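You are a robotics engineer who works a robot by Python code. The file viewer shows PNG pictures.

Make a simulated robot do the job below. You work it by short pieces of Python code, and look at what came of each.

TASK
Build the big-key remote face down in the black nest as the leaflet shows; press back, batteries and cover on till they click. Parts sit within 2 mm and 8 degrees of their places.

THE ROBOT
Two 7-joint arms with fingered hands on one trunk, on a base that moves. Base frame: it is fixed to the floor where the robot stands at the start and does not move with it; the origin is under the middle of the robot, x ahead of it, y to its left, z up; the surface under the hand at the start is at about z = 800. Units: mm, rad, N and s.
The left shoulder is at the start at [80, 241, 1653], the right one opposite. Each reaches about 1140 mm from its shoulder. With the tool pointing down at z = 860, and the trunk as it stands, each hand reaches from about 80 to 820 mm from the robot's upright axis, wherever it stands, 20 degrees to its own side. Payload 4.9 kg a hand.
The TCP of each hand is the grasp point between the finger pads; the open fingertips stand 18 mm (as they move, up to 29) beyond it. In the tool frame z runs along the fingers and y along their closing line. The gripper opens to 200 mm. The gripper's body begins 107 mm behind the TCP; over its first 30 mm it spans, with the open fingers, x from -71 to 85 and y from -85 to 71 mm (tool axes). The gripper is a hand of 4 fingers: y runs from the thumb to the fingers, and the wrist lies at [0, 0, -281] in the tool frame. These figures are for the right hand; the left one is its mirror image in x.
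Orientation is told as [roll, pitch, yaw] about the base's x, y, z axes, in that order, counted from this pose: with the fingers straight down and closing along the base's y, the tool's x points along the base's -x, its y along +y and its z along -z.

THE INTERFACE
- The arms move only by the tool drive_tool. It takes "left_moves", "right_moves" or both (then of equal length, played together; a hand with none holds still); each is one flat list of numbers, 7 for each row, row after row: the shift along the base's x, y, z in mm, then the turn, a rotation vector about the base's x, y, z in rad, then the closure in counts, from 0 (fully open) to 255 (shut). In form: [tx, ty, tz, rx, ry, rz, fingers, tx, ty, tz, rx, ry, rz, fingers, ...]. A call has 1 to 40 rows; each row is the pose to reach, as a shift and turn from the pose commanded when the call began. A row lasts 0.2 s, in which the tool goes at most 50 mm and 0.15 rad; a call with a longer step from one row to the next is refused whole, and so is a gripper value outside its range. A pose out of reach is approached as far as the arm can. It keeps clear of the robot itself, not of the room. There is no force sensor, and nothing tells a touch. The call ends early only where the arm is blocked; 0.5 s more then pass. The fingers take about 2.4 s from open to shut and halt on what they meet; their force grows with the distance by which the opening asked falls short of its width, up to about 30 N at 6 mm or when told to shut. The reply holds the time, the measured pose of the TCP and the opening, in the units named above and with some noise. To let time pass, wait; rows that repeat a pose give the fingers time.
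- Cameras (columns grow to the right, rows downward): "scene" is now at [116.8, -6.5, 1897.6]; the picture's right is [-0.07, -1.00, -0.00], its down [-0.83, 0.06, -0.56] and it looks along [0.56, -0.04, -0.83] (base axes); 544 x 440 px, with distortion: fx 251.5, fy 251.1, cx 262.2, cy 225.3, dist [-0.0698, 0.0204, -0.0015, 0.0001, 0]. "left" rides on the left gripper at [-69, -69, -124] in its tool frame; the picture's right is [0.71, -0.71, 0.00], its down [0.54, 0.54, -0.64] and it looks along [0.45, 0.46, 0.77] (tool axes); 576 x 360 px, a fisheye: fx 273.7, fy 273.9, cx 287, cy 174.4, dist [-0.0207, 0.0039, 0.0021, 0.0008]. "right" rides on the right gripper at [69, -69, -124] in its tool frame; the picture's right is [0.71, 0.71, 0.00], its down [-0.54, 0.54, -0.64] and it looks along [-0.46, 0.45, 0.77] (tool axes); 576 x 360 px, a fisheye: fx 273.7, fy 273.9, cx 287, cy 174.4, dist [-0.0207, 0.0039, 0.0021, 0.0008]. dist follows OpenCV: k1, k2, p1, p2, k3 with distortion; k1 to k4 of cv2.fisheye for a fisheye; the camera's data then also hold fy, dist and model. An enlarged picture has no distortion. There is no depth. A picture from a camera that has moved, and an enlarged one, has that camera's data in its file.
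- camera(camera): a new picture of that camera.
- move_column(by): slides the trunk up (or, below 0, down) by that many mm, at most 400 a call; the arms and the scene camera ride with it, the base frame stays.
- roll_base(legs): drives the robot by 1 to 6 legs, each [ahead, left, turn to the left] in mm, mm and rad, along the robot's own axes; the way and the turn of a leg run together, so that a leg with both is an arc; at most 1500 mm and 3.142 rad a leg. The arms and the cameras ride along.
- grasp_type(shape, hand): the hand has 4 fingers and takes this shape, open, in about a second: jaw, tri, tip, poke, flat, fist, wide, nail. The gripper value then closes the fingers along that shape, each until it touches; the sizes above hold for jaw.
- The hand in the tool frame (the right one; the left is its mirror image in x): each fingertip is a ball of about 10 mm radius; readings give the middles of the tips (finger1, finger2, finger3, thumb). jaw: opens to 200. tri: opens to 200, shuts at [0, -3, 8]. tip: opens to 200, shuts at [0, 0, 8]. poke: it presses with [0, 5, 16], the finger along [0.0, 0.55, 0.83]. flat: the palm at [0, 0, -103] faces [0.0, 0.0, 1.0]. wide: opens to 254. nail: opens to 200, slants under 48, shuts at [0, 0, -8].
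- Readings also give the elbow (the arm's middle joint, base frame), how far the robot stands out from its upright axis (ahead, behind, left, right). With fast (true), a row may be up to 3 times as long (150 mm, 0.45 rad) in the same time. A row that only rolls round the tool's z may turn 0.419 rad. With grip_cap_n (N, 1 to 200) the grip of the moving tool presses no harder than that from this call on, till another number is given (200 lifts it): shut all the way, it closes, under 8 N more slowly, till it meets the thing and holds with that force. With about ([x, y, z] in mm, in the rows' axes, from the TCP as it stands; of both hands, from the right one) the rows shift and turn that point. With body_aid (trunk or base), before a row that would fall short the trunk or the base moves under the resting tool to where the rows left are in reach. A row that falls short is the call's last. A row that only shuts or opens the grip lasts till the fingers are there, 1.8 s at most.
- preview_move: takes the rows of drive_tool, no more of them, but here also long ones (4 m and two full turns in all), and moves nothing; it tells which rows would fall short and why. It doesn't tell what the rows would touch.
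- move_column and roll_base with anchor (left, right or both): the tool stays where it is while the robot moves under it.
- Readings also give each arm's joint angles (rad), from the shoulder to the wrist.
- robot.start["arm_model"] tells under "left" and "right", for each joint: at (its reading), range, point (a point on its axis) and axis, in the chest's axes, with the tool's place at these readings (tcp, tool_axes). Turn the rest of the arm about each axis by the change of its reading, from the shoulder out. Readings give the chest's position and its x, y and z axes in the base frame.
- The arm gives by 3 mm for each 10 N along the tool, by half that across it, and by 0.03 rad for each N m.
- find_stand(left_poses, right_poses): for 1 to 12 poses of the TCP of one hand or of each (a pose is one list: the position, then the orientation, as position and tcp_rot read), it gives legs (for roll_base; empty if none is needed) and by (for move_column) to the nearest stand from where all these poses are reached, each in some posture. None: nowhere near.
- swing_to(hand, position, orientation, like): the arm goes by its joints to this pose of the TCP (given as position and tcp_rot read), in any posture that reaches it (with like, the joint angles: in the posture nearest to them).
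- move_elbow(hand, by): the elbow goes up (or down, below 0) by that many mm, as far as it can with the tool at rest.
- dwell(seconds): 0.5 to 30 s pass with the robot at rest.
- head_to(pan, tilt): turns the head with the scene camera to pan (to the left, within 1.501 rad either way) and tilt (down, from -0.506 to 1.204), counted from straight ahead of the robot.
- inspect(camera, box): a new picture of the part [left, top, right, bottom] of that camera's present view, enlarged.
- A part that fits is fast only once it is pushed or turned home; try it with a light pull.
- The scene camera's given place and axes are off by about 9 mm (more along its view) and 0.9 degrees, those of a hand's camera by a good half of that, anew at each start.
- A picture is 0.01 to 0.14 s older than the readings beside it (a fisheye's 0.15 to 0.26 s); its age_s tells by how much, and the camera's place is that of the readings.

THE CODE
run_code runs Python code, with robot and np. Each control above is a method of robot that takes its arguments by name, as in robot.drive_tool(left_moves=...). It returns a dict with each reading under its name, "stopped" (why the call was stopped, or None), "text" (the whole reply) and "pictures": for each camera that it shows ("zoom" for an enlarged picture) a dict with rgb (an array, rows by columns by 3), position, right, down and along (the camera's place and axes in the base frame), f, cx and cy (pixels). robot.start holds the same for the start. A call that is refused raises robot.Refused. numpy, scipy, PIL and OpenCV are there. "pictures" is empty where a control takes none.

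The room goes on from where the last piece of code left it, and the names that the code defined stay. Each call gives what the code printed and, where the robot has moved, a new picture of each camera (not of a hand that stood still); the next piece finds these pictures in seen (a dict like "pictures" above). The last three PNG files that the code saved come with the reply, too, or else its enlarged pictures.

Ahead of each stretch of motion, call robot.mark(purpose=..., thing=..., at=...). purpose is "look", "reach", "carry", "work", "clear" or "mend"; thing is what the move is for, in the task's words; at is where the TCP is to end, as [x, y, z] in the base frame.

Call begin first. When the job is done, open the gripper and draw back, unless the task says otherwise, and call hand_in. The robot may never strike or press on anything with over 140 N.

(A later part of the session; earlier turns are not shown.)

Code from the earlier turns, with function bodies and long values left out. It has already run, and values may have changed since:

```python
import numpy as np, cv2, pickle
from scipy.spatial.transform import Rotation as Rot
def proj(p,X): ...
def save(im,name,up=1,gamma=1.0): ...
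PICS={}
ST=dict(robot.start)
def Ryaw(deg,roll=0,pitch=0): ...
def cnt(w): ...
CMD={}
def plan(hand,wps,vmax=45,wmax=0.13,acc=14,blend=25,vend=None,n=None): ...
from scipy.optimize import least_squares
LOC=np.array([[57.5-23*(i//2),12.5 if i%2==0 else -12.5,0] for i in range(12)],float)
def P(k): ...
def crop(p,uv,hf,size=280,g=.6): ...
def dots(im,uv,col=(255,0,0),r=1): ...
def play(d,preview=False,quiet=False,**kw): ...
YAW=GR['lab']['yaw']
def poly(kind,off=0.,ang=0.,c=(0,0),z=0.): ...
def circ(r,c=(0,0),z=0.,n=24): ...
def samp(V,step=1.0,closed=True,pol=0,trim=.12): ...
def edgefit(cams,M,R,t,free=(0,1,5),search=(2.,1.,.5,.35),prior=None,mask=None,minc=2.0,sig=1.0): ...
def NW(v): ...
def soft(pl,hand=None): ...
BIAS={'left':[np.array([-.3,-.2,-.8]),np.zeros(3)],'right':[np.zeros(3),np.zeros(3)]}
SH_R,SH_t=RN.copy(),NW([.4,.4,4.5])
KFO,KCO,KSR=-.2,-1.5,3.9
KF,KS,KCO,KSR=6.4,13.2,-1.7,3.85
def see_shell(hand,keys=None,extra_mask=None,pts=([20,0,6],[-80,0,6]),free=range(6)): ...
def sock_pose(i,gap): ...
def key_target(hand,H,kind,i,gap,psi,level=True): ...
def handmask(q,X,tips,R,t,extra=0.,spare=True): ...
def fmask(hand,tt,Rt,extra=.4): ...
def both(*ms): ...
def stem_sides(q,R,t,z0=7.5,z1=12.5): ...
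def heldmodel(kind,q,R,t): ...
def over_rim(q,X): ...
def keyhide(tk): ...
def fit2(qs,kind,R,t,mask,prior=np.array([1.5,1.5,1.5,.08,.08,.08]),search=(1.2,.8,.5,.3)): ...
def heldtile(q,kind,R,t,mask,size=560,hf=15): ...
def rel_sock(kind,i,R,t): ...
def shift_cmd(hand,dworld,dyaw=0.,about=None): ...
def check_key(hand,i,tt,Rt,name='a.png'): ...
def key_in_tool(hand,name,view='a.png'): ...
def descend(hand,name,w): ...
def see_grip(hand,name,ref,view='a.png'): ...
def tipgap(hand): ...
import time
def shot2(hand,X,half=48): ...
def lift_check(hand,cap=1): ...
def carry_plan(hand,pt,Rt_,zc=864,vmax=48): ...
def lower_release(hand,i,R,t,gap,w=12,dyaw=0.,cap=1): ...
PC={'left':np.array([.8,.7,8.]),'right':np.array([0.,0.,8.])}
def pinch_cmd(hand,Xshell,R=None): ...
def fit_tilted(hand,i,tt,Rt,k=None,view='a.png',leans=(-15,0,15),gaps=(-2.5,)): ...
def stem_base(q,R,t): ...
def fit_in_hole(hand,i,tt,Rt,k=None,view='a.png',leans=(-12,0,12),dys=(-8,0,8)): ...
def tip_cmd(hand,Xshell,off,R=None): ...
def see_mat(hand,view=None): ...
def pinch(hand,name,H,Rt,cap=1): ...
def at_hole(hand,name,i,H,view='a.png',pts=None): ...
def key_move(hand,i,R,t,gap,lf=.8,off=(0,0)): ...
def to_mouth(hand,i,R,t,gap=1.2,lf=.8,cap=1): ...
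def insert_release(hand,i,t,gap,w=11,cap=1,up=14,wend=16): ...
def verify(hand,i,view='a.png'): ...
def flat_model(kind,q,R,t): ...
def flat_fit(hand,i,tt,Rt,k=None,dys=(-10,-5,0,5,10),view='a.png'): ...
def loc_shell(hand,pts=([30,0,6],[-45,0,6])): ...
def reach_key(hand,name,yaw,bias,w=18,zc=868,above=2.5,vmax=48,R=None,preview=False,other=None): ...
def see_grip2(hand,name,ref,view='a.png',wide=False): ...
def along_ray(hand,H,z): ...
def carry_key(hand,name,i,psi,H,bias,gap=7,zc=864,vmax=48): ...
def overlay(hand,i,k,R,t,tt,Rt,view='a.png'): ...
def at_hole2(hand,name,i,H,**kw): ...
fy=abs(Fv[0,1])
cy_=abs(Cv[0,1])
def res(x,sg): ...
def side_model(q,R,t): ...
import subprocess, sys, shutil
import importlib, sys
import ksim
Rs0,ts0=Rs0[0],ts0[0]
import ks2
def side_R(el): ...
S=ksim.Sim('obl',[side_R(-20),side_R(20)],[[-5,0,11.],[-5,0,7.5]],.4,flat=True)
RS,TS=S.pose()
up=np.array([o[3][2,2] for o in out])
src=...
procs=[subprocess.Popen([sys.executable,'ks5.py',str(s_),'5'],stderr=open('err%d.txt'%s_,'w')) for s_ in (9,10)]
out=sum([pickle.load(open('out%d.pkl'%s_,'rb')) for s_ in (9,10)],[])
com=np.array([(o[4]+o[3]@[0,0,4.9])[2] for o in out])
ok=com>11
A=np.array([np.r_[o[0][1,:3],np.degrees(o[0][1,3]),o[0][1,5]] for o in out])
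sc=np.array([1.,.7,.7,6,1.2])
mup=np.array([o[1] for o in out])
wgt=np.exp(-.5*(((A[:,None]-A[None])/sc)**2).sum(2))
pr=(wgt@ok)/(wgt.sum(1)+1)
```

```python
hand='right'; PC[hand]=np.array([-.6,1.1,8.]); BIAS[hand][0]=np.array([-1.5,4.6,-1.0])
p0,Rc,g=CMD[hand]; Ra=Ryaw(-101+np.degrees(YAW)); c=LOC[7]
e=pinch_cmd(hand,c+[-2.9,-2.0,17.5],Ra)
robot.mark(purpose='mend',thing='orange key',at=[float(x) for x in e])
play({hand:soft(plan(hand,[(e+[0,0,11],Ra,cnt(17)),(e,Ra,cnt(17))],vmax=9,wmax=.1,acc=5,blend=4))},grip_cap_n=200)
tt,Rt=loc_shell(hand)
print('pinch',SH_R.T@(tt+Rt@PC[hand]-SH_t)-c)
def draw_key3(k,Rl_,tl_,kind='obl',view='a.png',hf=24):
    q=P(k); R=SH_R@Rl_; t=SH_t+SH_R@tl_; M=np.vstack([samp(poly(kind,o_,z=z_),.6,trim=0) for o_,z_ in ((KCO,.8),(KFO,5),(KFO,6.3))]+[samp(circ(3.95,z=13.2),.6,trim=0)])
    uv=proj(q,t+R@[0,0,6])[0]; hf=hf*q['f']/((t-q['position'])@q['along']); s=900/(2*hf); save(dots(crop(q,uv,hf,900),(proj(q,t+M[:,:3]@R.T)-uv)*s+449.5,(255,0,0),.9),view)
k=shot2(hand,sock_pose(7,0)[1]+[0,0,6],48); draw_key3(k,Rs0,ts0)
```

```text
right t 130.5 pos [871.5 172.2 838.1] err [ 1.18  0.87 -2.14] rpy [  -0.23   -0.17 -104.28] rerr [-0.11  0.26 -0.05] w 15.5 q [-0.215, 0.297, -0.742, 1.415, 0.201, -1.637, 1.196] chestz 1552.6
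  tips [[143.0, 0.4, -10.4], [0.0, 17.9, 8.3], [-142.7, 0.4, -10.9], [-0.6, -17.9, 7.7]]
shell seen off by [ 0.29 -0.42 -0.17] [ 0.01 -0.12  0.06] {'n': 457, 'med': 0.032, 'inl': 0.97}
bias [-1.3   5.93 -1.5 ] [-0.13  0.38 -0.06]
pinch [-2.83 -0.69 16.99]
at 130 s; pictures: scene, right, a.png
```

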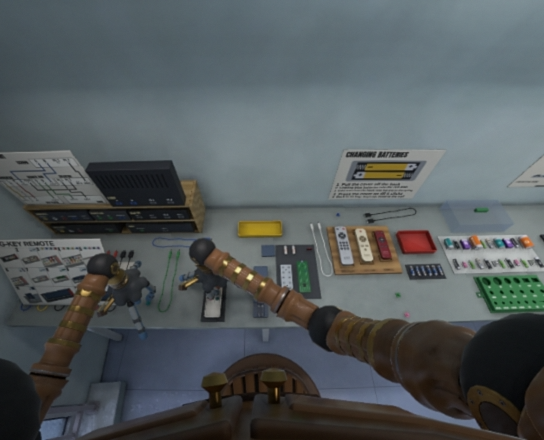

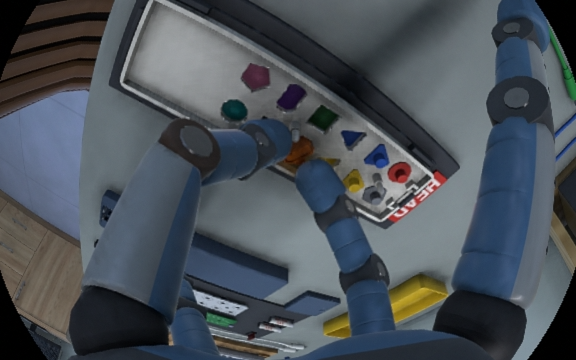

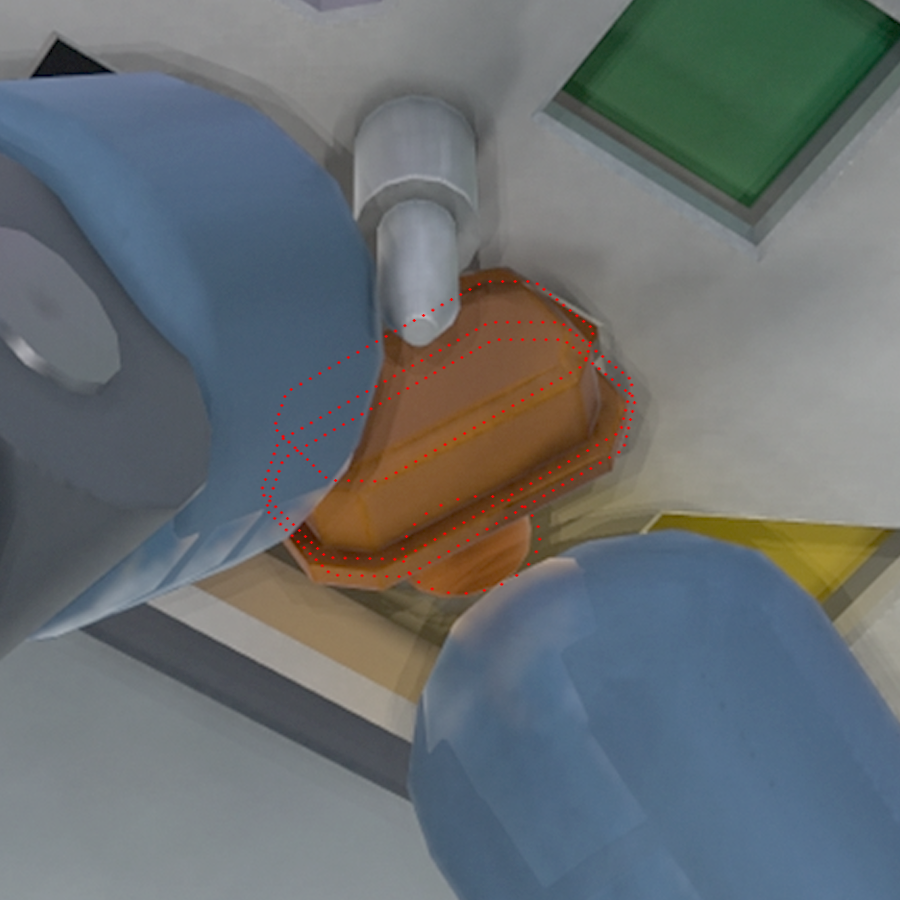

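```python
p0,Rc,g=CMD[hand]; e=pinch_cmd(hand,c+[-2.6,-2.3,14.8])
robot.mark(purpose='mend',thing='orange key',at=[float(x) for x in e])
play({hand:[(e,Rc,g),(e,Rc,g),(e,Rc,255)]},grip_cap_n=1); print(tipgap(hand))
tt,Rt=loc_shell(hand)
print('pinch',SH_R.T@(tt+Rt@PC[hand]-SH_t)-c)
k=shot2(hand,sock_pose(7,0)[1]+[0,0,6],48); draw_key3(k,Rs0,ts0)
```

```text
right t 131.9 pos [870.6 171.8 837.2] err [ 0.2   2.11 -0.84] rpy [  -0.23   -0.17 -104.28] rerr [-0.11  0.26 -0.05] w 8.4 q [-0.211, 0.293, -0.74, 1.415, 0.199, -1.635, 1.192] chestz 1552.7
  tips [[140.2, 0.9, -7.8], [0.3, 12.7, 7.0], [-142.7, 0.4, -10.9], [-0.4, -13.6, 8.1]]
26.33229955776745
shell seen off by [ 0.35  1.27 -0.42] [-0.06 -0.14  0.05] {'n': 468, 'med': 0.031, 'inl': 0.97}
bias [-1.26  6.03 -1.05] [-0.08  0.39 -0.07]
pinch [-2.62 -2.21 15.25]
at 132 s; pictures: scene, right, a.png
```

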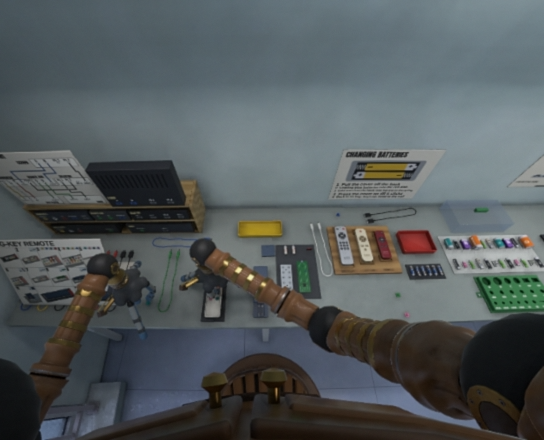

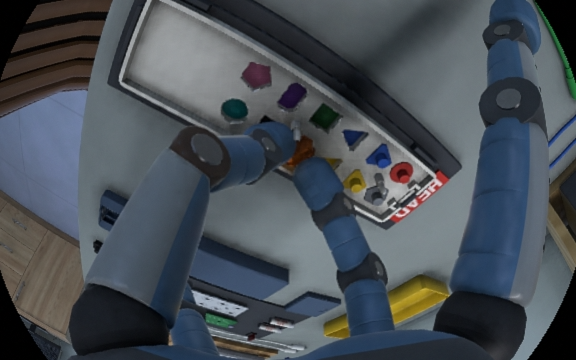

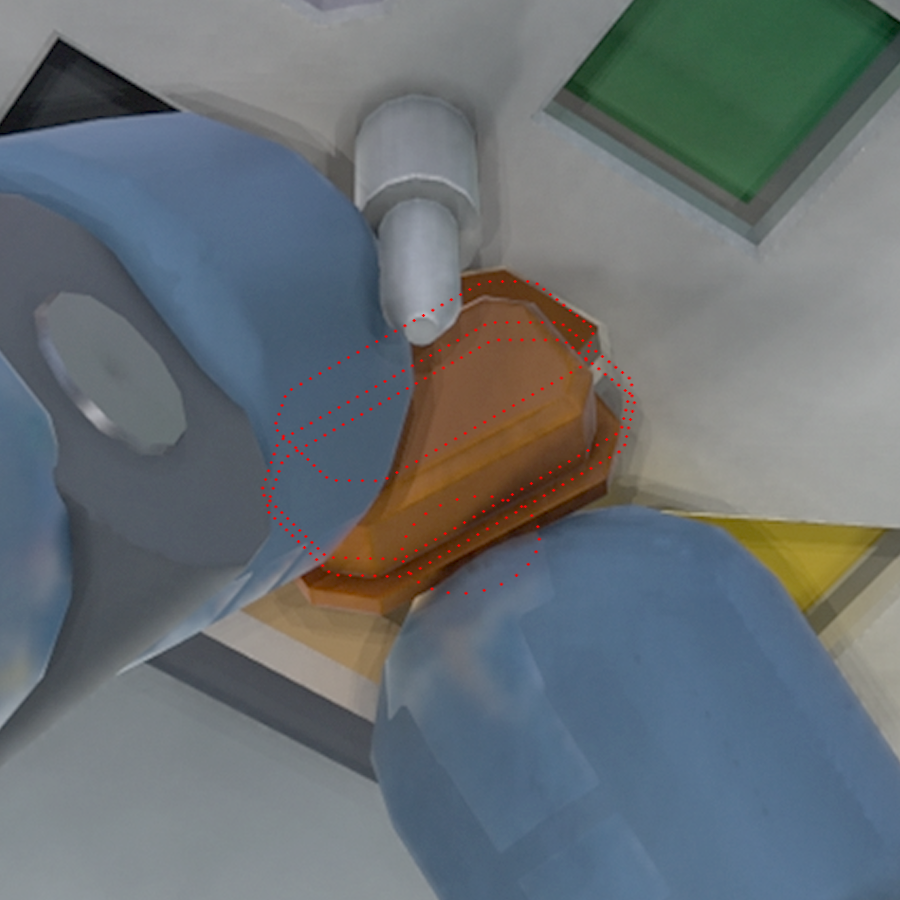

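```python
p0,Rc,g=CMD[hand]
e=pinch_cmd(hand,[-92,-1,20.6]); robot.mark(purpose='mend',thing='orange key',at=[float(x) for x in e])
up=p0+SH_R@np.array([0,-1.5,8.5])
play({hand:[(p0+[0,0,1.5],Rc,255),(p0+[0,-.5,5],Rc,255),(up,Rc,255)]},grip_cap_n=1,quiet=True); print('gap',tipgap(hand),ST['clock'])
if tipgap(hand)>23:
    a=pinch_cmd(hand,[-50,-16,24.5]); b=pinch_cmd(hand,[-88,-2,24])
    pl=soft(plan(hand,[(a,Rc,255),(b,Rc,255),(e,Rc,255)],vmax=22,acc=12,vend=7,blend=12)); print(len(pl))
    play({hand:pl},grip_cap_n=1,quiet=True); print('gap',tipgap(hand),ST['clock'])
    play({hand:[(e,Rc,cnt(20)),(e+[0,0,3],Rc,cnt(22)),(e+[0,0,8],Rc,cnt(22)),(e+[0,0,9],Rc,cnt(22)),(e+[0,0,9],Rc,cnt(22))]},grip_cap_n=200)
k=shot2(hand,CMD[hand][0]+BIAS[hand][0]-[0,0,30],55); save(PICS[k]['rgb'],'a.png',up=1.6,gamma=.6)
```

```text
gap 21.914607000811124 133.0
at 133 s; pictures: scene, right, a.png
```

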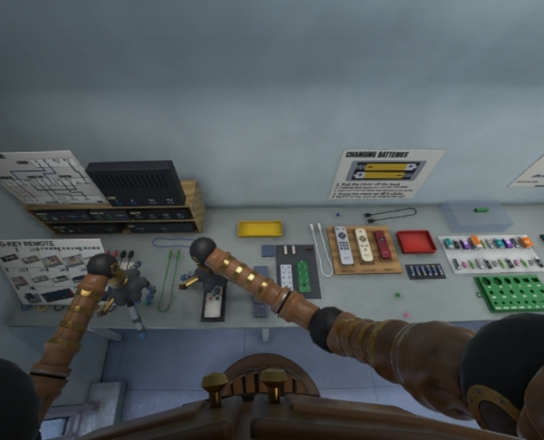

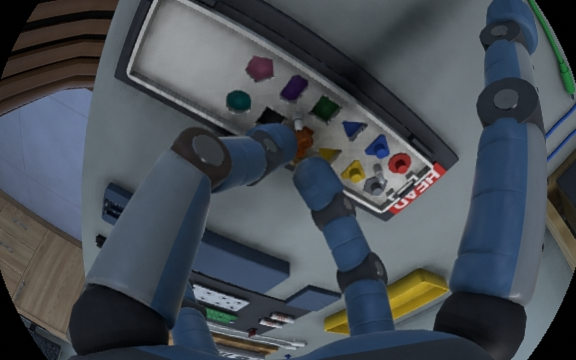

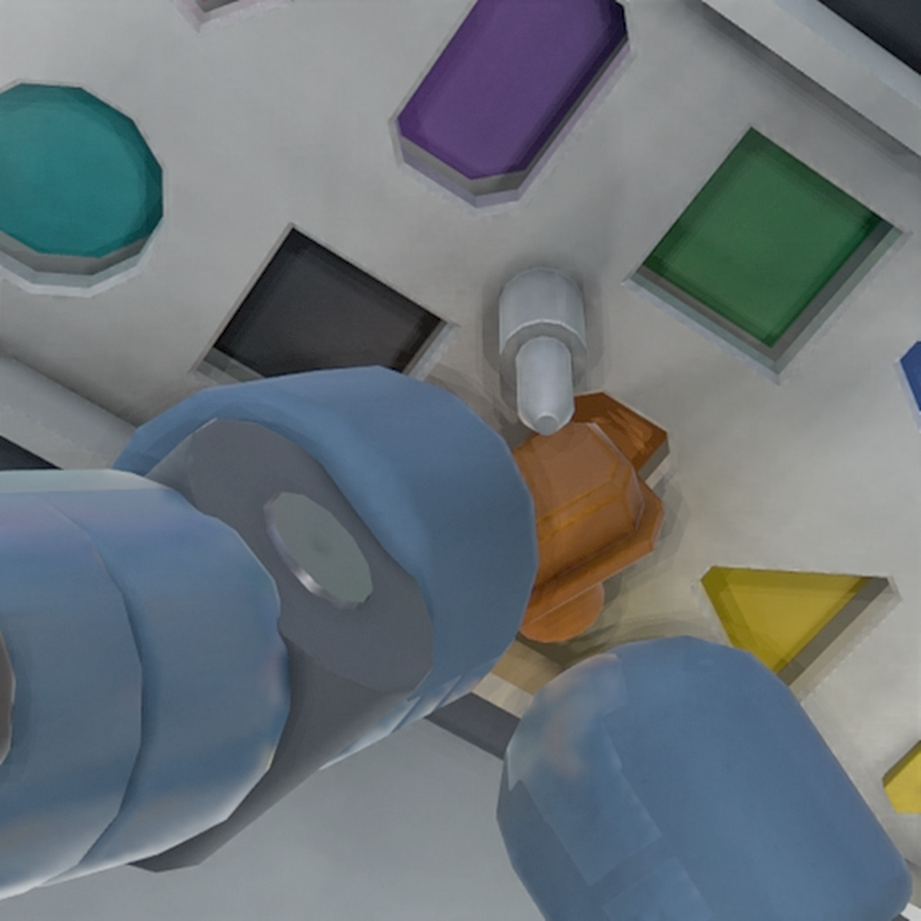

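```python
tt,Rt=loc_shell(hand); print('pinch',SH_R.T@(tt+Rt@PC[hand]-SH_t)-c, ST['right_fingertips'])
kl=shot2('left',tt+Rt@[0,5,8],30); save(PICS[kl]['rgb'],'c.png',up=1.6,gamma=.6)
k=shot2(hand,sock_pose(7,0)[1]+[0,0,6],40); draw_key3(k,Rs0,ts0,hf=18)
```

```text
shell seen off by [ 0.12  1.42 -0.63] [-0.08 -0.05  0.05] {'n': 527, 'med': 0.034, 'inl': 0.96}
bias [-1.37  5.77 -0.98] [-0.05  0.29 -0.05]
pinch [-2.7  -3.97 23.82] [[140.2, 0.9, -7.8], [0.1, 12.0, 8.5], [-144.1, 0.0, -10.2], [-0.7, -9.9, 8.5]]
at 133 s; pictures: c.png, a.png
```

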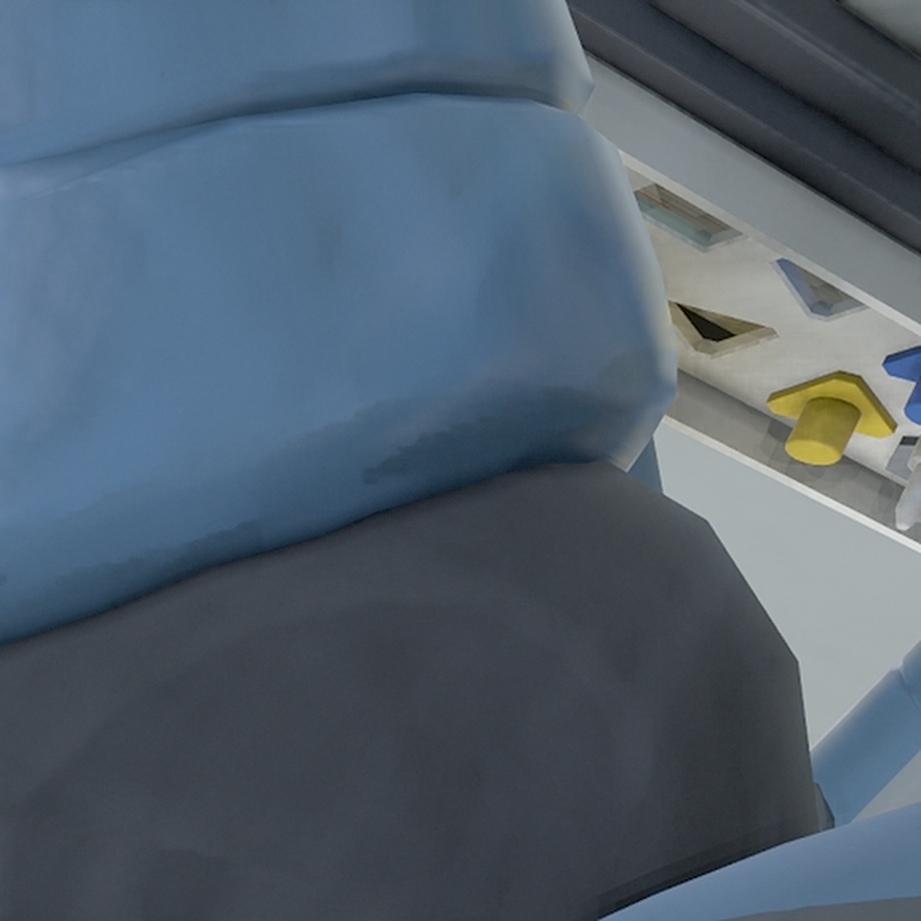

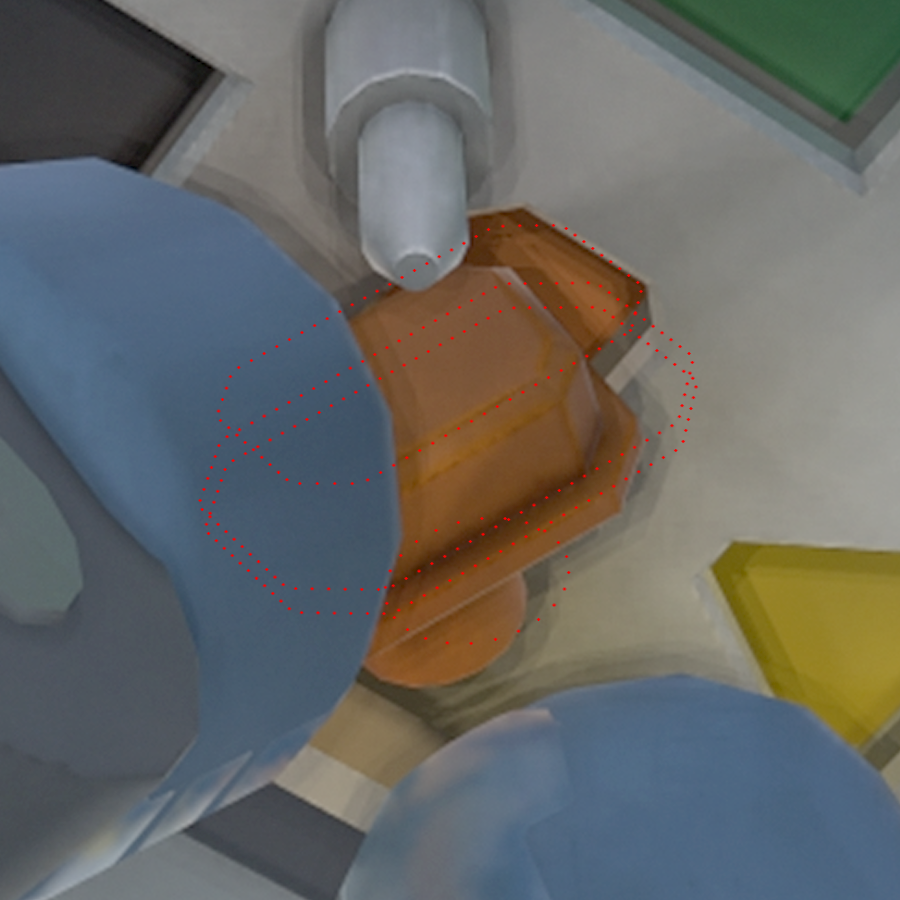

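```python
p0,Rc,g=CMD[hand]
robot.mark(purpose='mend',thing='orange key',at=[float(x) for x in p0+[0,0,3]])
play({hand:[(p0+[0,0,2],Rc,cnt(16)),(p0+[0,0,3],Rc,cnt(26)),(p0+[0,0,3],Rc,cnt(26))]},grip_cap_n=200)
tt,Rt=loc_shell(hand)
k=shot2(hand,sock_pose(7,0)[1]+[0,0,6],40); save(PICS[k]['rgb'],'a.png',up=1.6,gamma=.6)
```

```text
right t 133.9 pos [870.3 169.4 848.7] err [-0.01  1.21 -0.84] rpy [  -0.23   -0.17 -104.28] rerr [-0.11  0.26 -0.05] w 27.0 q [-0.206, 0.29, -0.737, 1.447, 0.195, -1.665, 1.19] chestz 1552.7
  tips [[145.8, -0.2, -13.7], [0.4, 21.4, 7.7], [-143.1, 0.0, -11.2], [-0.2, -22.9, 7.7]]
shell seen off by [0.15 1.2  0.58] [ 0.04 -0.15  0.08] {'n': 568, 'med': 0.034, 'inl': 0.95}
bias [-1.43  5.61 -1.63] [-0.15  0.35 -0.07]
at 134 s; pictures: scene, right, a.png
```

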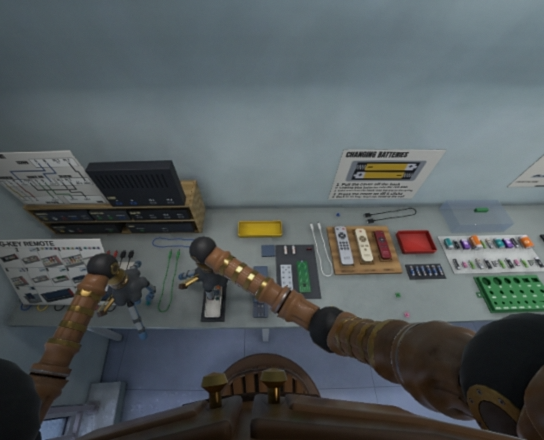

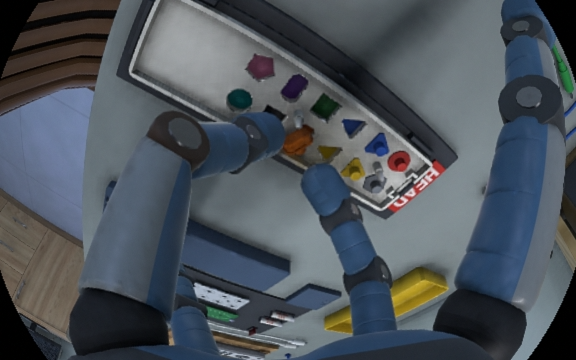

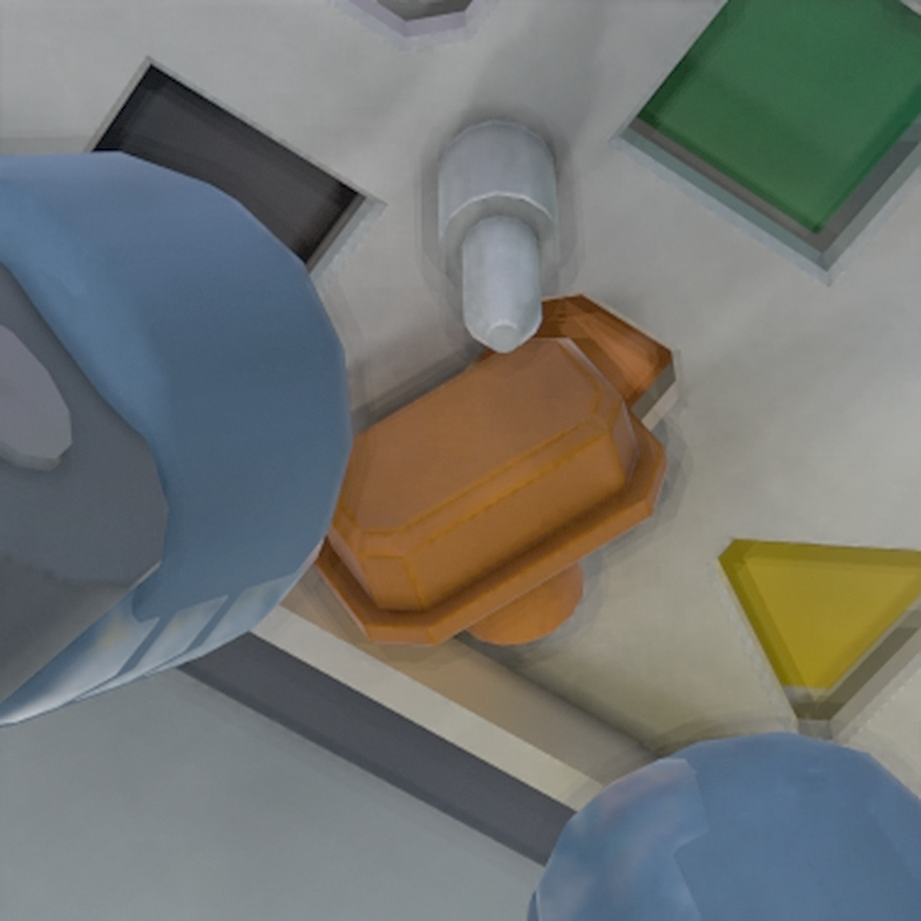

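```python
q=P(k)
def fit_side(q,obs,Rl_,tl_,mask,up=1.6):
    R0_,t0_=SH_R@Rl_,SH_t+SH_R@tl_
    def res(x):
        R=Rot.from_rotvec(x[3:]).as_matrix()@R0_; t=t0_+x[:3]
        return np.r_[np.concatenate([proj(q,t+R@np.array(X))[0]-((np.array(uv)+.5)/up-.5) for X,uv in obs]),.3*x[:3],3*x[3:]]
    r=least_squares(res,np.zeros(6)); R=Rot.from_rotvec(r.x[3:]).as_matrix()@R0_; t=t0_+r.x[:3]; print('pnp',r.cost)
    M=side_model(q,R,t); R,t,inf=edgefit([q],M,R,t,free=range(6),search=(.5,.4,.3),prior=np.array([1,1,1,.3,.3,.3]),mask=mask,minc=.8); print(inf)
    return SH_R.T@R,SH_R.T@(t-SH_t)
obs=[((6.35,fy,6.3),(435,643)),((6.35,-fy,6.3),(655,515)),((3.46,10,6.3),(371,641)),((4.85,cy_,5.0),(420,610)),((4.85,cy_,.8),(405,558)),((4.85,-cy_,.8),(612,432)),((2.84,8.5,.8),(358,555)),((3.46,-10,5.0),(666,455))]
Rl,tl=fit_side(q,obs,Rs0,ts0,fmask(hand,tt,Rt)); print(Rl,tl-LOC[7])
ray_=SH_R.T@(SH_t+SH_R@tl-q['position']); ray_/=-ray_[2]
ds=np.arange(-3,5,1.); S=ksim.Sim('obl',[Rl]*len(ds),[tl+ray_*d_ for d_ in ds],.4)
X=S.P@S.R.transpose(0,2,1)+S.x[:,None]; print([float(round(S.env(x_)[0].min(),2)) for x_ in X])
for j in range(1500): S.step()
for R_,t_,d_ in zip(*S.pose(),ds): print(d_,np.round(t_-LOC[7],1),np.round(R_[:,2],2),np.round(R_[:,1],2),np.round(tl+ray_*d_-LOC[7],1))
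draw_key3(k,Rl,tl,hf=16)
```

```text
pnp 29.870736185942757
{'n': 151, 'med': 0.052, 'inl': 0.9}
[[ 0.36 -0.52  0.77]
 [ 0.28 -0.73 -0.62]
 [ 0.89  0.44 -0.11]] [-5.59  0.78  8.22]
[2.26, 1.75, 1.24, 0.74, 0.04, -0.94, -1.08, -1.03]
-3.0 [-4.8  3.   7.2] [ 0.67 -0.71 -0.21] [-0.52 -0.65  0.55] [-6.7  2.3 11.2]
-2.0 [-4.9  2.5  6.9] [ 0.69 -0.7  -0.16] [-0.54 -0.65  0.53] [-6.3  1.8 10.2]
-1.0 [-5.5  1.3  7.1] [ 0.76 -0.63 -0.15] [-0.53 -0.74  0.41] [-6.   1.3  9.2]
0.0 [-5.4  0.9  7.1] [ 0.75 -0.65 -0.16] [-0.54 -0.73  0.43] [-5.6  0.8  8.2]
1.0 [-4.9  1.   6.5] [ 0.78 -0.63 -0.06] [-0.5  -0.66  0.56] [-5.2  0.3  7.2]
2.0 [-12.2  10.4   6.7] [ 0.14 -0.94  0.3 ] [-0.99 -0.15 -0.  ] [-4.9 -0.2  6.2]
3.0 [-4.  -1.2  7.1] [ 0.77 -0.59 -0.24] [-0.44 -0.76  0.48] [-4.5 -0.7  5.2]
4.0 [-4.  -2.   5.8] [ 0.77 -0.57 -0.27] [-0.5  -0.81  0.3 ] [-4.1 -1.2  4.2]
at 134 s; pictures: a.png
```

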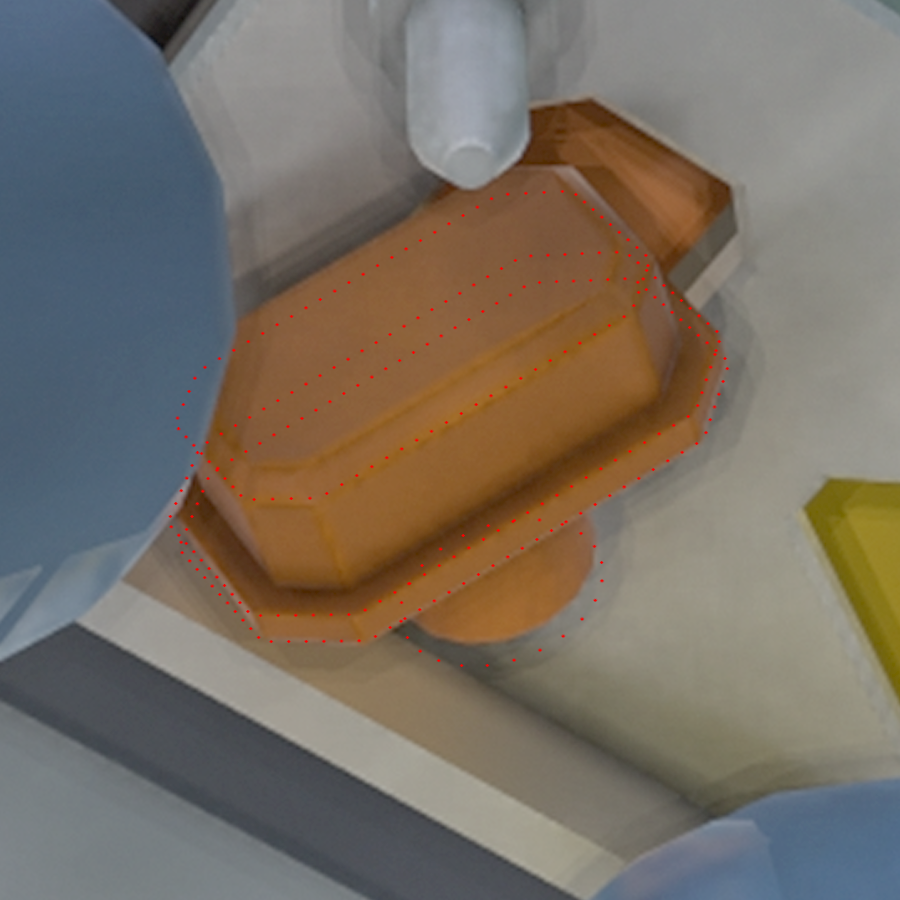

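```python
def side_model(q,R,t):
    o=R.T@(q['position']-t); out=[]
    for off,z,lim in ((KFO,5.0,.15),(KFO,6.3,.15),(KCO,.9,.15),(KCO,5.0,.3),(-2.6,0.,-9)):
        B=samp(poly('obl',off,z=z),.4); n=np.cross(B[:,3:6],[0,0,1.]); v=o-B[:,:3]; v/=np.linalg.norm(v,axis=1)[:,None]; out.append(B[(n*v).sum(1)>lim])
    S=samp(circ(KSR+.1,z=13.2,n=28),.25,trim=0); out.append(S[(S[:,:2]@o[:2])>0])
    return np.vstack(out)
best=[]
for a_ in (-10,-6,-2,2,6,10):
    D=Rot.from_rotvec(np.radians(a_)*Rl[:,1]).as_matrix(); pv=tl+Rl@[6,0,5.5]; R=SH_R@D@Rl; t=SH_t+SH_R@(pv+D@(tl-pv)); M=side_model(q,R,t)
    R,t,inf=edgefit([q],M,R,t,free=range(6),search=(.5,.4,.3),prior=np.array([.3,.3,.3,.3,.3,.3]),mask=fmask(hand,tt,Rt),minc=.8); best.append((inf['n']*inf['inl'],SH_R.T@R,SH_R.T@(t-SH_t))); print(a_,inf,np.round(best[-1][1][:,2],2),np.round(best[-1][2]-LOC[7],1))
_,Rl2,tl2=max(best,key=lambda b:b[0]); draw_key3(k,Rl2,tl2,hf=16)
ds=np.arange(-2,3,.5); S=ksim.Sim('obl',[Rl2]*len(ds),[tl2+ray_*d_ for d_ in ds],.4)
X=S.P@S.R.transpose(0,2,1)+S.x[:,None]; print([float(round(S.env(x_)[0].min(),2)) for x_ in X])
for j in range(1500): S.step()
for R_,t_,d_ in zip(*S.pose(),ds): print(d_,np.round(t_-LOC[7],1),np.round(R_[:,2],2),np.round(R_[:,1],2),np.round(tl2+ray_*d_-LOC[7],1))
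```

```text
-10 {'n': 270, 'med': 0.035, 'inl': 0.78} [ 0.75 -0.63 -0.23] [-7.1  2.8 11.5]
-6 {'n': 285, 'med': 0.047, 'inl': 0.82} [ 0.74 -0.63 -0.23] [-7.   2.8 11.4]
-2 {'n': 292, 'med': 0.046, 'inl': 0.77} [ 0.74 -0.63 -0.23] [-7.   2.8 11.4]
2 {'n': 258, 'med': 0.075, 'inl': 0.69} [ 0.78 -0.62 -0.11] [-5.4  0.7  7.9]
6 {'n': 262, 'med': 0.092, 'inl': 0.69} [ 0.81 -0.58 -0.05] [-5.2  0.5  7.6]
10 {'n': 260, 'med': 0.085, 'inl': 0.74} [ 0.81 -0.58 -0.04] [-5.1  0.2  7.2]
[2.86, 2.63, 2.35, 2.12, 1.83, 1.61, 1.32, 1.03, 0.81, 0.52]
-2.0 [-5.4  3.6  7.9] [ 0.74 -0.61 -0.29] [-0.44 -0.76  0.47] [-7.8  3.8 13.4]
-1.5 [-4.7  4.1  8.1] [ 0.64 -0.69 -0.33] [-0.42 -0.68  0.6 ] [-7.6  3.6 12.9]
-1.0 [-5.5  3.4  7.7] [ 0.75 -0.62 -0.25] [-0.47 -0.76  0.45] [-7.4  3.3 12.4]
-0.5 [-4.9  4.2  7.1] [ 0.69 -0.7  -0.18] [-0.55 -0.67  0.51] [-7.2  3.1 11.9]
0.0 [-4.8  4.4  7.4] [ 0.65 -0.73 -0.23] [-0.5  -0.64  0.59] [-7.   2.8 11.4]
0.5 [-4.9  3.7  7. ] [ 0.69 -0.7  -0.17] [-0.55 -0.66  0.51] [-6.8  2.6 10.9]
1.0 [-4.9  3.5  6.9] [ 0.68 -0.71 -0.17] [-0.55 -0.65  0.52] [-6.7  2.3 10.4]
1.5 [-4.7  3.4  7.2] [ 0.67 -0.71 -0.21] [-0.52 -0.65  0.55] [-6.5  2.1  9.9]
2.0 [-4.9  3.1  7.2] [ 0.68 -0.71 -0.2 ] [-0.53 -0.66  0.53] [-6.3  1.8  9.4]
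2.5 [-5.2  2.   7.5] [ 0.71 -0.67 -0.23] [-0.5  -0.7   0.51] [-6.1  1.6  8.9]
at 134 s; pictures: a.png
```

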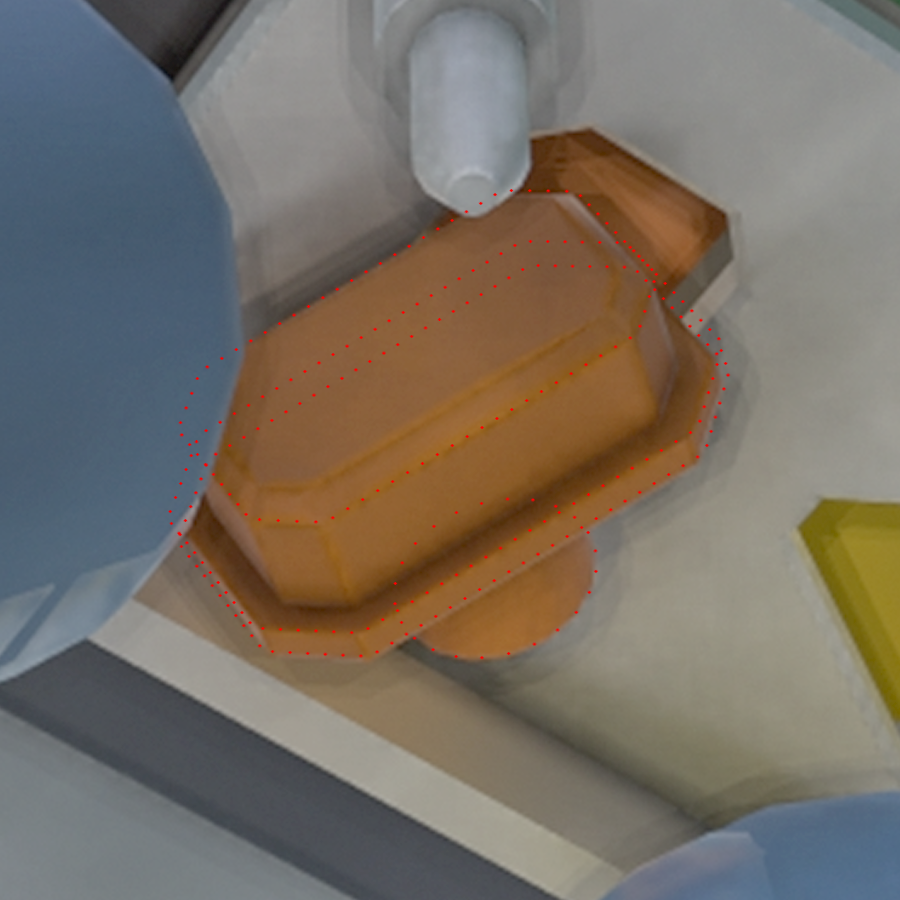

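```python
S=ksim.Sim('obl',[Rl2],[tl2+ray_*3.65],.5)
for j in range(1500): S.step()
Rs0,ts0=S.pose(); Rs0,ts0=Rs0[0],ts0[0]; print(ts0-LOC[7],Rs0)
for nm,V in (('cap0',poly('obl',KCO,z=.8)),('flange',poly('obl',KFO,z=5.6)),('stemtop',circ(4,z=13.2,n=4))): print(nm,np.round(ts0+V@Rs0.T-LOC[7],1).tolist())
pickle.dump((Rs0,ts0),open('k0.pkl','wb'))
src='''
from ks1 import *
seed=int(sys.argv[1]); rng=np.random.default_rng(seed); R0,t0=pickle.load(open('k0.pkl','rb')); c=np.r_[LOC[7],0]; out=[]; X=t0+(Sim('obl',[R0],[t0],.4).P+[0,0,4.9])@R0.T-c
def touch(p):
    d2=100-((X[:,:2]-p[:2])**2).sum(1); return np.where(d2>0,X[:,2]+np.sqrt(np.maximum(d2,0)),0).max()
for it in range(int(sys.argv[2])):
    Ws=[]
    while len(Ws)<150:
        p=np.array([rng.uniform(-20,14),rng.uniform(-18,14),0]); p[2]=max(15,touch(p)-rng.uniform(-1,3)); a=rng.uniform(0,2*np.pi); L=rng.uniform(3,22); e=p+[L*np.cos(a),L*np.sin(a),-rng.uniform(-1,7)]; e[2]=max(e[2],15.1); p[2]=max(p[2],15.1)
        if min(np.linalg.norm(X-(p+(e-p)*s),axis=1).min() for s in (.3,.6,1))>7.5: continue
        W=np.array([p+[0,0,4],p,e,e+[0,0,11]])+c
        if free(W): Ws.append(W)
    W=np.array(Ws); mu=rng.uniform(.3,.6,len(W)); nail=rng.random(len(W))<.5
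    R,t,f,_=run(W,R0,t0,mu,nail,az=np.radians(-11),speed=.13); out+=list(zip(W-c,mu,nail,R,t-c,f)); pickle.dump(out,open('out%d.pkl'%seed,'wb'))
'''
open('ks6.py','w').write(src)
procs=[subprocess.Popen([sys.executable,'ks6.py',str(s_),'10'],stderr=open('err%d.txt'%s_,'w')) for s_ in (11,12)]
for p_ in procs: p_.wait()
print(open('err11.txt').read()[-600:])
out=sum([pickle.load(open('out%d.pkl'%s_,'rb')) for s_ in (11,12)],[]); up=np.array([o[3][2,2] for o in out]); print(np.histogram(up,[-1,-.6,0,.2,.5,.8,.95,1.01])[0])
lz=np.array([abs(o[3][2,1]) for o in out]); saz=np.array([np.degrees(np.arctan2(o[3][1,2],o[3][0,2])) for o in out]); A=np.array([np.r_[o[0][1],o[0][2]] for o in out]); sc=np.array([2.5,2.5,2,2.5,2.5,2])
wgt=np.exp(-.5*(((A[:,None]-A[None])/sc)**2).sum(2))
for nm,ok in (('upright',up>.9),('half up',up>.6),('along x',(lz<.15)&(up<.6)&(up>-.5)&(np.abs(saz+90)<22)),('along y',(lz<.15)&(np.abs(saz)<15)&(up>-.5))):
    pr=(wgt@ok)/(wgt.sum(1)+1); print(nm,ok.mean())
    for j in np.argsort(-pr)[:6]: print('  ',np.round(A[j],1),round(pr[j],2),round(wgt[j].sum(),1),ok[j],np.round(out[j][4],1),np.round(out[j][3][:,2],2))
```

```text
[-5.4   1.14  7.47] [[ 0.44 -0.5   0.74]
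 [ 0.22 -0.74 -0.63]
 [ 0.87  0.45 -0.22]]
cap0 [[-5.9, -3.1, 14.4], [-7.8, -5.1, 13.5], [-10.3, -6.3, 8.6], [-10.2, -5.3, 6.0], [-3.7, 4.4, 0.2], [-1.8, 6.3, 1.0], [0.7, 7.6, 6.0], [0.6, 6.5, 8.6]]
flange [[-2.0, -6.3, 14.9], [-4.7, -9.1, 13.7], [-7.8, -10.6, 7.7], [-7.6, -9.1, 3.9], [-0.5, 1.5, -2.4], [2.2, 4.3, -1.2], [5.3, 5.8, 4.8], [5.1, 4.3, 8.6]]
stemtop [[6.2, -6.3, 8.0], [2.4, -10.2, 6.3], [2.6, -8.1, 1.1], [6.4, -4.2, 2.8]]

[ 248 1606  388  544  177   24   11]
upright 0.006666666666666667
   [ -4.6 -11.2  20.9 -21.2   2.3  19.3] 0.49 1.2 True [-5.   3.4  1.8] [ 0.4  -0.03  0.92]
   [ -6.3 -11.7  21.  -19.8   1.6  15.1] 0.47 1.5 True [-0.2  2.5  2.2] [0. 0. 1.]
   [ -0.6 -12.3  20.1 -14.9   0.3  16. ] 0.45 1.9 True [-5.5  2.4 -2.5] [ 0.13 -0.08  0.99]
   [  1.6  -4.7  21.6 -16.3   0.5  22.1] 0.4 2.8 True [-9.8  2.4  2.2] [ 0. -0.  1.]
   [ -4.5   1.9  20.7 -19.8  -4.8  15.1] 0.37 2.0 True [-5.6 -3.5  2.2] [0. 0. 1.]
   [ -6.1   0.7  20.9 -14.   -2.1  15.1] 0.34 6.1 True [ 6.1 -3.4  2.2] [-0.  0.  1.]
half up 0.04566666666666667
   [ -2.4 -15.3  21.1  -9.3  -0.   19.9] 0.72 4.6 True [-5.5  5.6  3.9] [ 0.49 -0.47  0.74]
   [  0.1 -15.7  20.3  -5.3   0.2  17.1] 0.7 4.9 True [-6.3  6.3  0.3] [ 0.55 -0.37  0.75]
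   [ -2.5 -15.2  20.3  -5.7  -0.4  18.5] 0.69 7.2 True [-5.6  4.6  0.8] [ 0.6  -0.36  0.72]
   [ -7.1 -14.1  19.9 -16.5  -0.4  17. ] 0.69 2.7 True [-5.4  3.4  1.5] [ 0.31 -0.48  0.82]
   [ -1.2 -12.3  21.  -11.8  -1.5  17.2] 0.68 5.5 True [-5.9  3.5 -2.3] [ 0.29 -0.18  0.94]
   [ -0.1 -15.8  20.6  -4.5   1.1  19.1] 0.65 4.8 True [-5.8  6.4  0.8] [ 0.59 -0.4   0.7 ]
along x 0.0013333333333333333
   [  4.9 -12.1  21.3 -12.3 -10.1  20.1] 0.25 3.0 True [-10.6  10.6   6.7] [-0.07 -0.95  0.3 ]
   [ -4.1 -15.9  20.9 -12.1  -7.3  19.3] 0.24 3.1 True [-3.2  5.6  6.1] [ 0.18 -0.93  0.31]
   [  7.   -7.7  17.5 -12.3  -2.6  15.1] 0.24 3.3 True [-14.8   9.    2.1] [ 0.21 -0.98 -0.02]
   [11.3 -4.9 15.1 -8.5 -3.8 15.1] 0.22 3.7 True [-15.2   7.5   1.3] [ 0.2  -0.98  0.1 ]
   [  8.   -8.7  18.4 -11.5  -3.9  15.1] 0.15 3.3 False [-13.4   4.5   0.1] [ 0.48 -0.62  0.63]
   [ -4.7 -15.5  19.5 -10.4  -8.7  19.8] 0.12 3.0 False [-4.   5.6  6.2] [ 0.41 -0.86  0.31]
along y 0.003
   [ -4.5   1.9  20.7 -19.8  -4.8  15.1] 0.36 2.0 True [-5.6 -3.5  2.2] [0. 0. 1.]
   [ -3.8   2.1  20.  -22.3  -5.6  19. ] 0.31 2.5 True [-9.5 -3.3  2.2] [0. 0. 1.]
   [ -4.1   0.6  20.7 -21.7  -5.2  20.3] 0.17 2.7 False [-6.4  1.5  7.8] [ 0.87 -0.43 -0.23]
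   [-9.  -1.9 23.3  0.1 -9.3 20.5] 0.16 6.4 True [-7.2  1.2  8.1] [ 0.96 -0.14 -0.25]
   [ 4.6 11.1 17.  -8.1 -5.3 15.1] 0.16 5.7 True [-15.4 -13.7  14.7] [ 1.   -0.01  0.03]
   [ 7.5 13.6 15.1 -5.2 -2.8 15.1] 0.12 7.5 True [-15.6 -14.   16.3] [ 0.94 -0.22 -0.25]
at 134 s; pictures: none, as the robot has not moved
```

```python
src='''
import ks1, ks2, time
from ksim import *
mode=sys.argv[1]; rng=np.random.default_rng(int(sys.argv[2])); R0,t0=pickle.load(open('k0.pkl','rb')); c=np.r_[LOC[7],0]
def path(p):
    if mode=='one':
        W=p[:12].reshape(4,3); return np.vstack([W[0]+[0,0,4],W,W[3]+[p[12],p[13],10]])+c
    Q=p[:18].reshape(3,6)*[1,1,1,np.pi/180,1,1]; return np.vstack([Q[0]+[0,0,6,0,0,0],Q,Q[2]+[0,0,9,0,2,0]])+np.r_[c,0,0,0]
def evaluate(PP,n):
    W=np.repeat(np.array([path(p) for p in PP]),n,0); B=len(W); mu=rng.uniform(.25,.7,B); nail=rng.random(B)<.5
    if mode=='one':
        W=W+rng.normal(size=(B,1,3))*.55; R,t,f,_=ks1.run(W,R0,t0,mu,nail,az=np.radians(-11),speed=.14)
    else:
        W=W+rng.normal(size=(B,1,6))*[.5,.5,.5,.01,.3,.3]; R,t,f,_,b=ks2.run(W,R0,t0,mu,nail,speed=.14,mup=rng.uniform(.7,1.2,B))
    up=R[:,2,2]; s=np.where(up>.93,1,np.where(up>.6,.2+.5*(up-.6),np.where(up<-.5,-1,.2*up)))-.1*np.maximum(0,f-4)
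    return s.reshape(-1,n).mean(1),up.reshape(-1,n),t.reshape(-1,n,3)-c,R.reshape(-1,n,3,3)
if __name__=='__main__':
    if mode=='one': m=np.array([-2,-14,20.5,-7,-5,19.5,-12,-1,18,-17,-.5,16.5,0,0.]); sd=np.array([3,3,1.2,3,3,1.5,3,2,1.5,3,2,1.5,3,3.]); free=ks1.free
    else: m=np.array([1,-4,19,35,14.5,-1.5, -2,0,18,25,14.5,-.5, -5,4,17,25,14.5,0.]); sd=np.array([3,3,1.5,18,1.5,1.2]*3); free=ks2.free
    C=np.diag(sd**2)
    for it in range(int(sys.argv[3])):
        PP=[]; tries=0
        while len(PP)<80:
            p=rng.multivariate_normal(m,C)
            if free(path(p)): PP.append(p)
        PP=np.array(PP); s,up,t,R=evaluate(PP,3); j=np.argsort(-s)[:16]; E=PP[j]; C=.55*C+.45*((E-m).T@(E-m))/len(E); m=E.mean(0)
        print(it,round(s.mean(),2),round(s[j].mean(),2),'upright',round((up>.93).mean(),2),'down',round((up<-.5).mean(),2),np.round(m,1).tolist(),flush=True); pickle.dump((m,C),open('cem_%s.pkl'%mode,'wb'))
'''
open('ks7.py','w').write(src)
procs=[subprocess.Popen([sys.executable,'ks7.py',m_,'1','16'],stdout=open('log_%s.txt'%m_,'w'),stderr=subprocess.STDOUT) for m_ in ('one','two')]
time.sleep(420)
for m_ in ('one','two'): print(open('log_%s.txt'%m_).read())
```

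```text
0 0.34 0.7 upright 0.18 down 0.0 [-1.4, -13.6, 20.7, -8.2, -5.9, 19.9, -12.0, -1.5, 18.1, -16.3, -0.7, 17.0, -1.5, -0.7]
1 0.42 0.81 upright 0.26 down 0.0 [-1.5, -12.3, 20.9, -7.9, -7.5, 19.8, -13.5, -1.8, 18.6, -16.8, -0.8, 17.1, -2.9, -0.8]

0 0.09 0.41 upright 0.05 down 0.0 [2.5, -3.5, 19.2, 46.7, 13.7, -1.6, -1.6, -0.8, 18.6, 24.6, 13.6, -0.2, -4.9, 3.7, 17.8, 27.8, 14.9, -0.1]
1 0.14 0.43 upright 0.05 down 0.0 [4.2, -2.3, 19.4, 52.2, 13.9, -1.7, -1.5, -0.2, 18.9, 26.2, 13.2, -0.5, -6.3, 3.7, 18.2, 15.2, 15.5, -0.7]
at 134 s; pictures: none, as the robot has not moved
```

```python
time.sleep(560)
for m_ in ('one','two'): print(open('log_%s.txt'%m_).read())
```

```text
0 0.34 0.7 upright 0.18 down 0.0 [-1.4, -13.6, 20.7, -8.2, -5.9, 19.9, -12.0, -1.5, 18.1, -16.3, -0.7, 17.0, -1.5, -0.7]
1 0.42 0.81 upright 0.26 down 0.0 [-1.5, -12.3, 20.9, -7.9, -7.5, 19.8, -13.5, -1.8, 18.6, -16.8, -0.8, 17.1, -2.9, -0.8]
2 0.51 0.89 upright 0.37 down 0.0 [-2.0, -12.0, 21.2, -8.5, -9.8, 20.4, -13.5, -1.9, 18.5, -16.5, -0.2, 17.3, -3.7, -1.0]
3 0.56 0.97 upright 0.41 down 0.0 [-2.2, -11.8, 21.0, -8.1, -9.8, 20.2, -15.0, -2.0, 19.1, -16.9, -0.1, 17.5, -4.4, -1.3]
4 0.6 1.0 upright 0.48 down 0.01 [-3.2, -11.5, 21.4, -9.3, -10.4, 19.9, -14.5, -2.2, 19.2, -17.3, 0.1, 18.1, -6.4, -2.2]
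5 0.73 1.0 upright 0.64 down 0.0 [-3.2, -11.5, 21.7, -9.3, -10.8, 20.1, -14.9, -2.2, 19.3, -17.6, 0.3, 18.0, -6.5, -2.6]

0 0.09 0.41 upright 0.05 down 0.0 [2.5, -3.5, 19.2, 46.7, 13.7, -1.6, -1.6, -0.8, 18.6, 24.6, 13.6, -0.2, -4.9, 3.7, 17.8, 27.8, 14.9, -0.1]
1 0.14 0.43 upright 0.05 down 0.0 [4.2, -2.3, 19.4, 52.2, 13.9, -1.7, -1.5, -0.2, 18.9, 26.2, 13.2, -0.5, -6.3, 3.7, 18.2, 15.2, 15.5, -0.7]
2 0.31 0.84 upright 0.22 down 0.0 [5.6, -1.5, 19.5, 55.7, 13.7, -1.8, -1.3, 0.2, 19.5, 22.9, 13.7, -0.2, -6.0, 4.2, 18.2, 16.0, 15.5, -0.6]
3 0.37 0.84 upright 0.28 down 0.02 [6.6, -1.3, 19.7, 55.3, 13.9, -1.7, -1.4, -1.7, 20.0, 11.5, 13.1, -0.1, -8.2, 5.0, 18.1, 13.8, 15.7, -0.5]
4 0.59 1.0 upright 0.49 down 0.0 [6.1, -0.1, 20.4, 59.8, 14.4, -1.7, -1.1, -1.4, 20.7, 16.2, 13.5, 0.2, -9.6, 5.5, 18.4, 12.1, 15.4, 0.1]

at 134 s; pictures: none, as the robot has not moved
```

```python
time.sleep(840)
for m_ in ('one','two'): print('\n'.join(open('log_%s.txt'%m_).read().split('\n')[5:]))
```

```text
5 0.73 1.0 upright 0.64 down 0.0 [-3.2, -11.5, 21.7, -9.3, -10.8, 20.1, -14.9, -2.2, 19.3, -17.6, 0.3, 18.0, -6.5, -2.6]
6 0.74 1.0 upright 0.65 down 0.0 [-3.2, -11.3, 21.8, -9.6, -10.0, 20.3, -15.1, -2.0, 19.3, -17.9, 0.2, 18.2, -6.7, -2.6]
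7 0.69 1.0 upright 0.59 down 0.0 [-3.4, -11.3, 21.8, -10.4, -9.2, 20.4, -13.6, -3.0, 19.0, -18.3, 0.4, 18.6, -7.5, -3.1]
8 0.79 1.0 upright 0.71 down 0.0 [-3.2, -11.3, 22.1, -11.1, -9.2, 20.3, -13.0, -2.4, 19.0, -19.4, 0.5, 18.9, -8.4, -3.9]
9 0.86 1.0 upright 0.82 down 0.0 [-3.1, -10.9, 22.3, -11.4, -8.4, 20.3, -12.9, -2.3, 18.8, -19.6, 0.5, 19.0, -8.5, -4.4]
10 0.84 1.0 upright 0.78 down 0.0 [-3.1, -11.1, 22.4, -11.2, -8.2, 20.3, -13.1, -2.4, 19.0, -20.4, 0.6, 19.2, -8.9, -5.0]
11 0.82 1.0 upright 0.75 down 0.0 [-3.0, -11.1, 22.2, -10.7, -8.7, 20.4, -13.1, -2.4, 19.4, -20.7, 0.7, 19.2, -8.9, -4.9]
12 0.84 1.0 upright 0.77 down 0.0 [-2.8, -11.1, 22.3, -12.0, -8.8, 20.4, -11.5, -2.4, 19.1, -20.8, 0.6, 19.8, -9.8, -5.8]
13 0.81 1.0 upright 0.73 down 0.0 [-3.4, -10.6, 22.6, -12.0, -9.5, 20.7, -11.4, -2.3, 18.8, -20.2, 0.6, 19.6, -10.2, -5.1]

5 0.59 1.0 upright 0.52 down 0.0 [6.5, -0.4, 20.5, 54.9, 14.3, -1.6, -0.4, -1.3, 20.2, 16.9, 13.8, -0.3, -9.9, 6.1, 18.4, 11.8, 15.6, -0.2]
6 0.69 1.0 upright 0.63 down 0.0 [6.6, -0.2, 20.6, 51.9, 14.3, -1.8, -0.9, -1.0, 20.2, 18.3, 14.0, -0.4, -9.2, 6.5, 18.4, 14.4, 15.5, -0.1]
7 0.71 1.0 upright 0.63 down 0.0 [5.9, 0.3, 20.6, 57.4, 14.5, -1.8, -0.3, -0.8, 20.1, 23.3, 14.0, -0.2, -10.4, 6.6, 18.5, 14.3, 15.2, 0.1]
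8 0.82 1.0 upright 0.79 down 0.0 [6.5, -0.4, 20.9, 57.2, 14.3, -1.7, -0.5, -0.9, 20.2, 20.7, 14.1, -0.0, -9.1, 6.9, 18.2, 12.4, 15.4, -0.2]
9 0.83 1.0 upright 0.77 down 0.0 [5.4, -0.1, 20.6, 56.2, 14.6, -1.6, -0.6, -1.7, 20.1, 20.6, 14.0, -0.1, -9.7, 7.1, 18.4, 12.7, 14.9, -0.6]
at 134 s; pictures: none, as the robot has not moved
```

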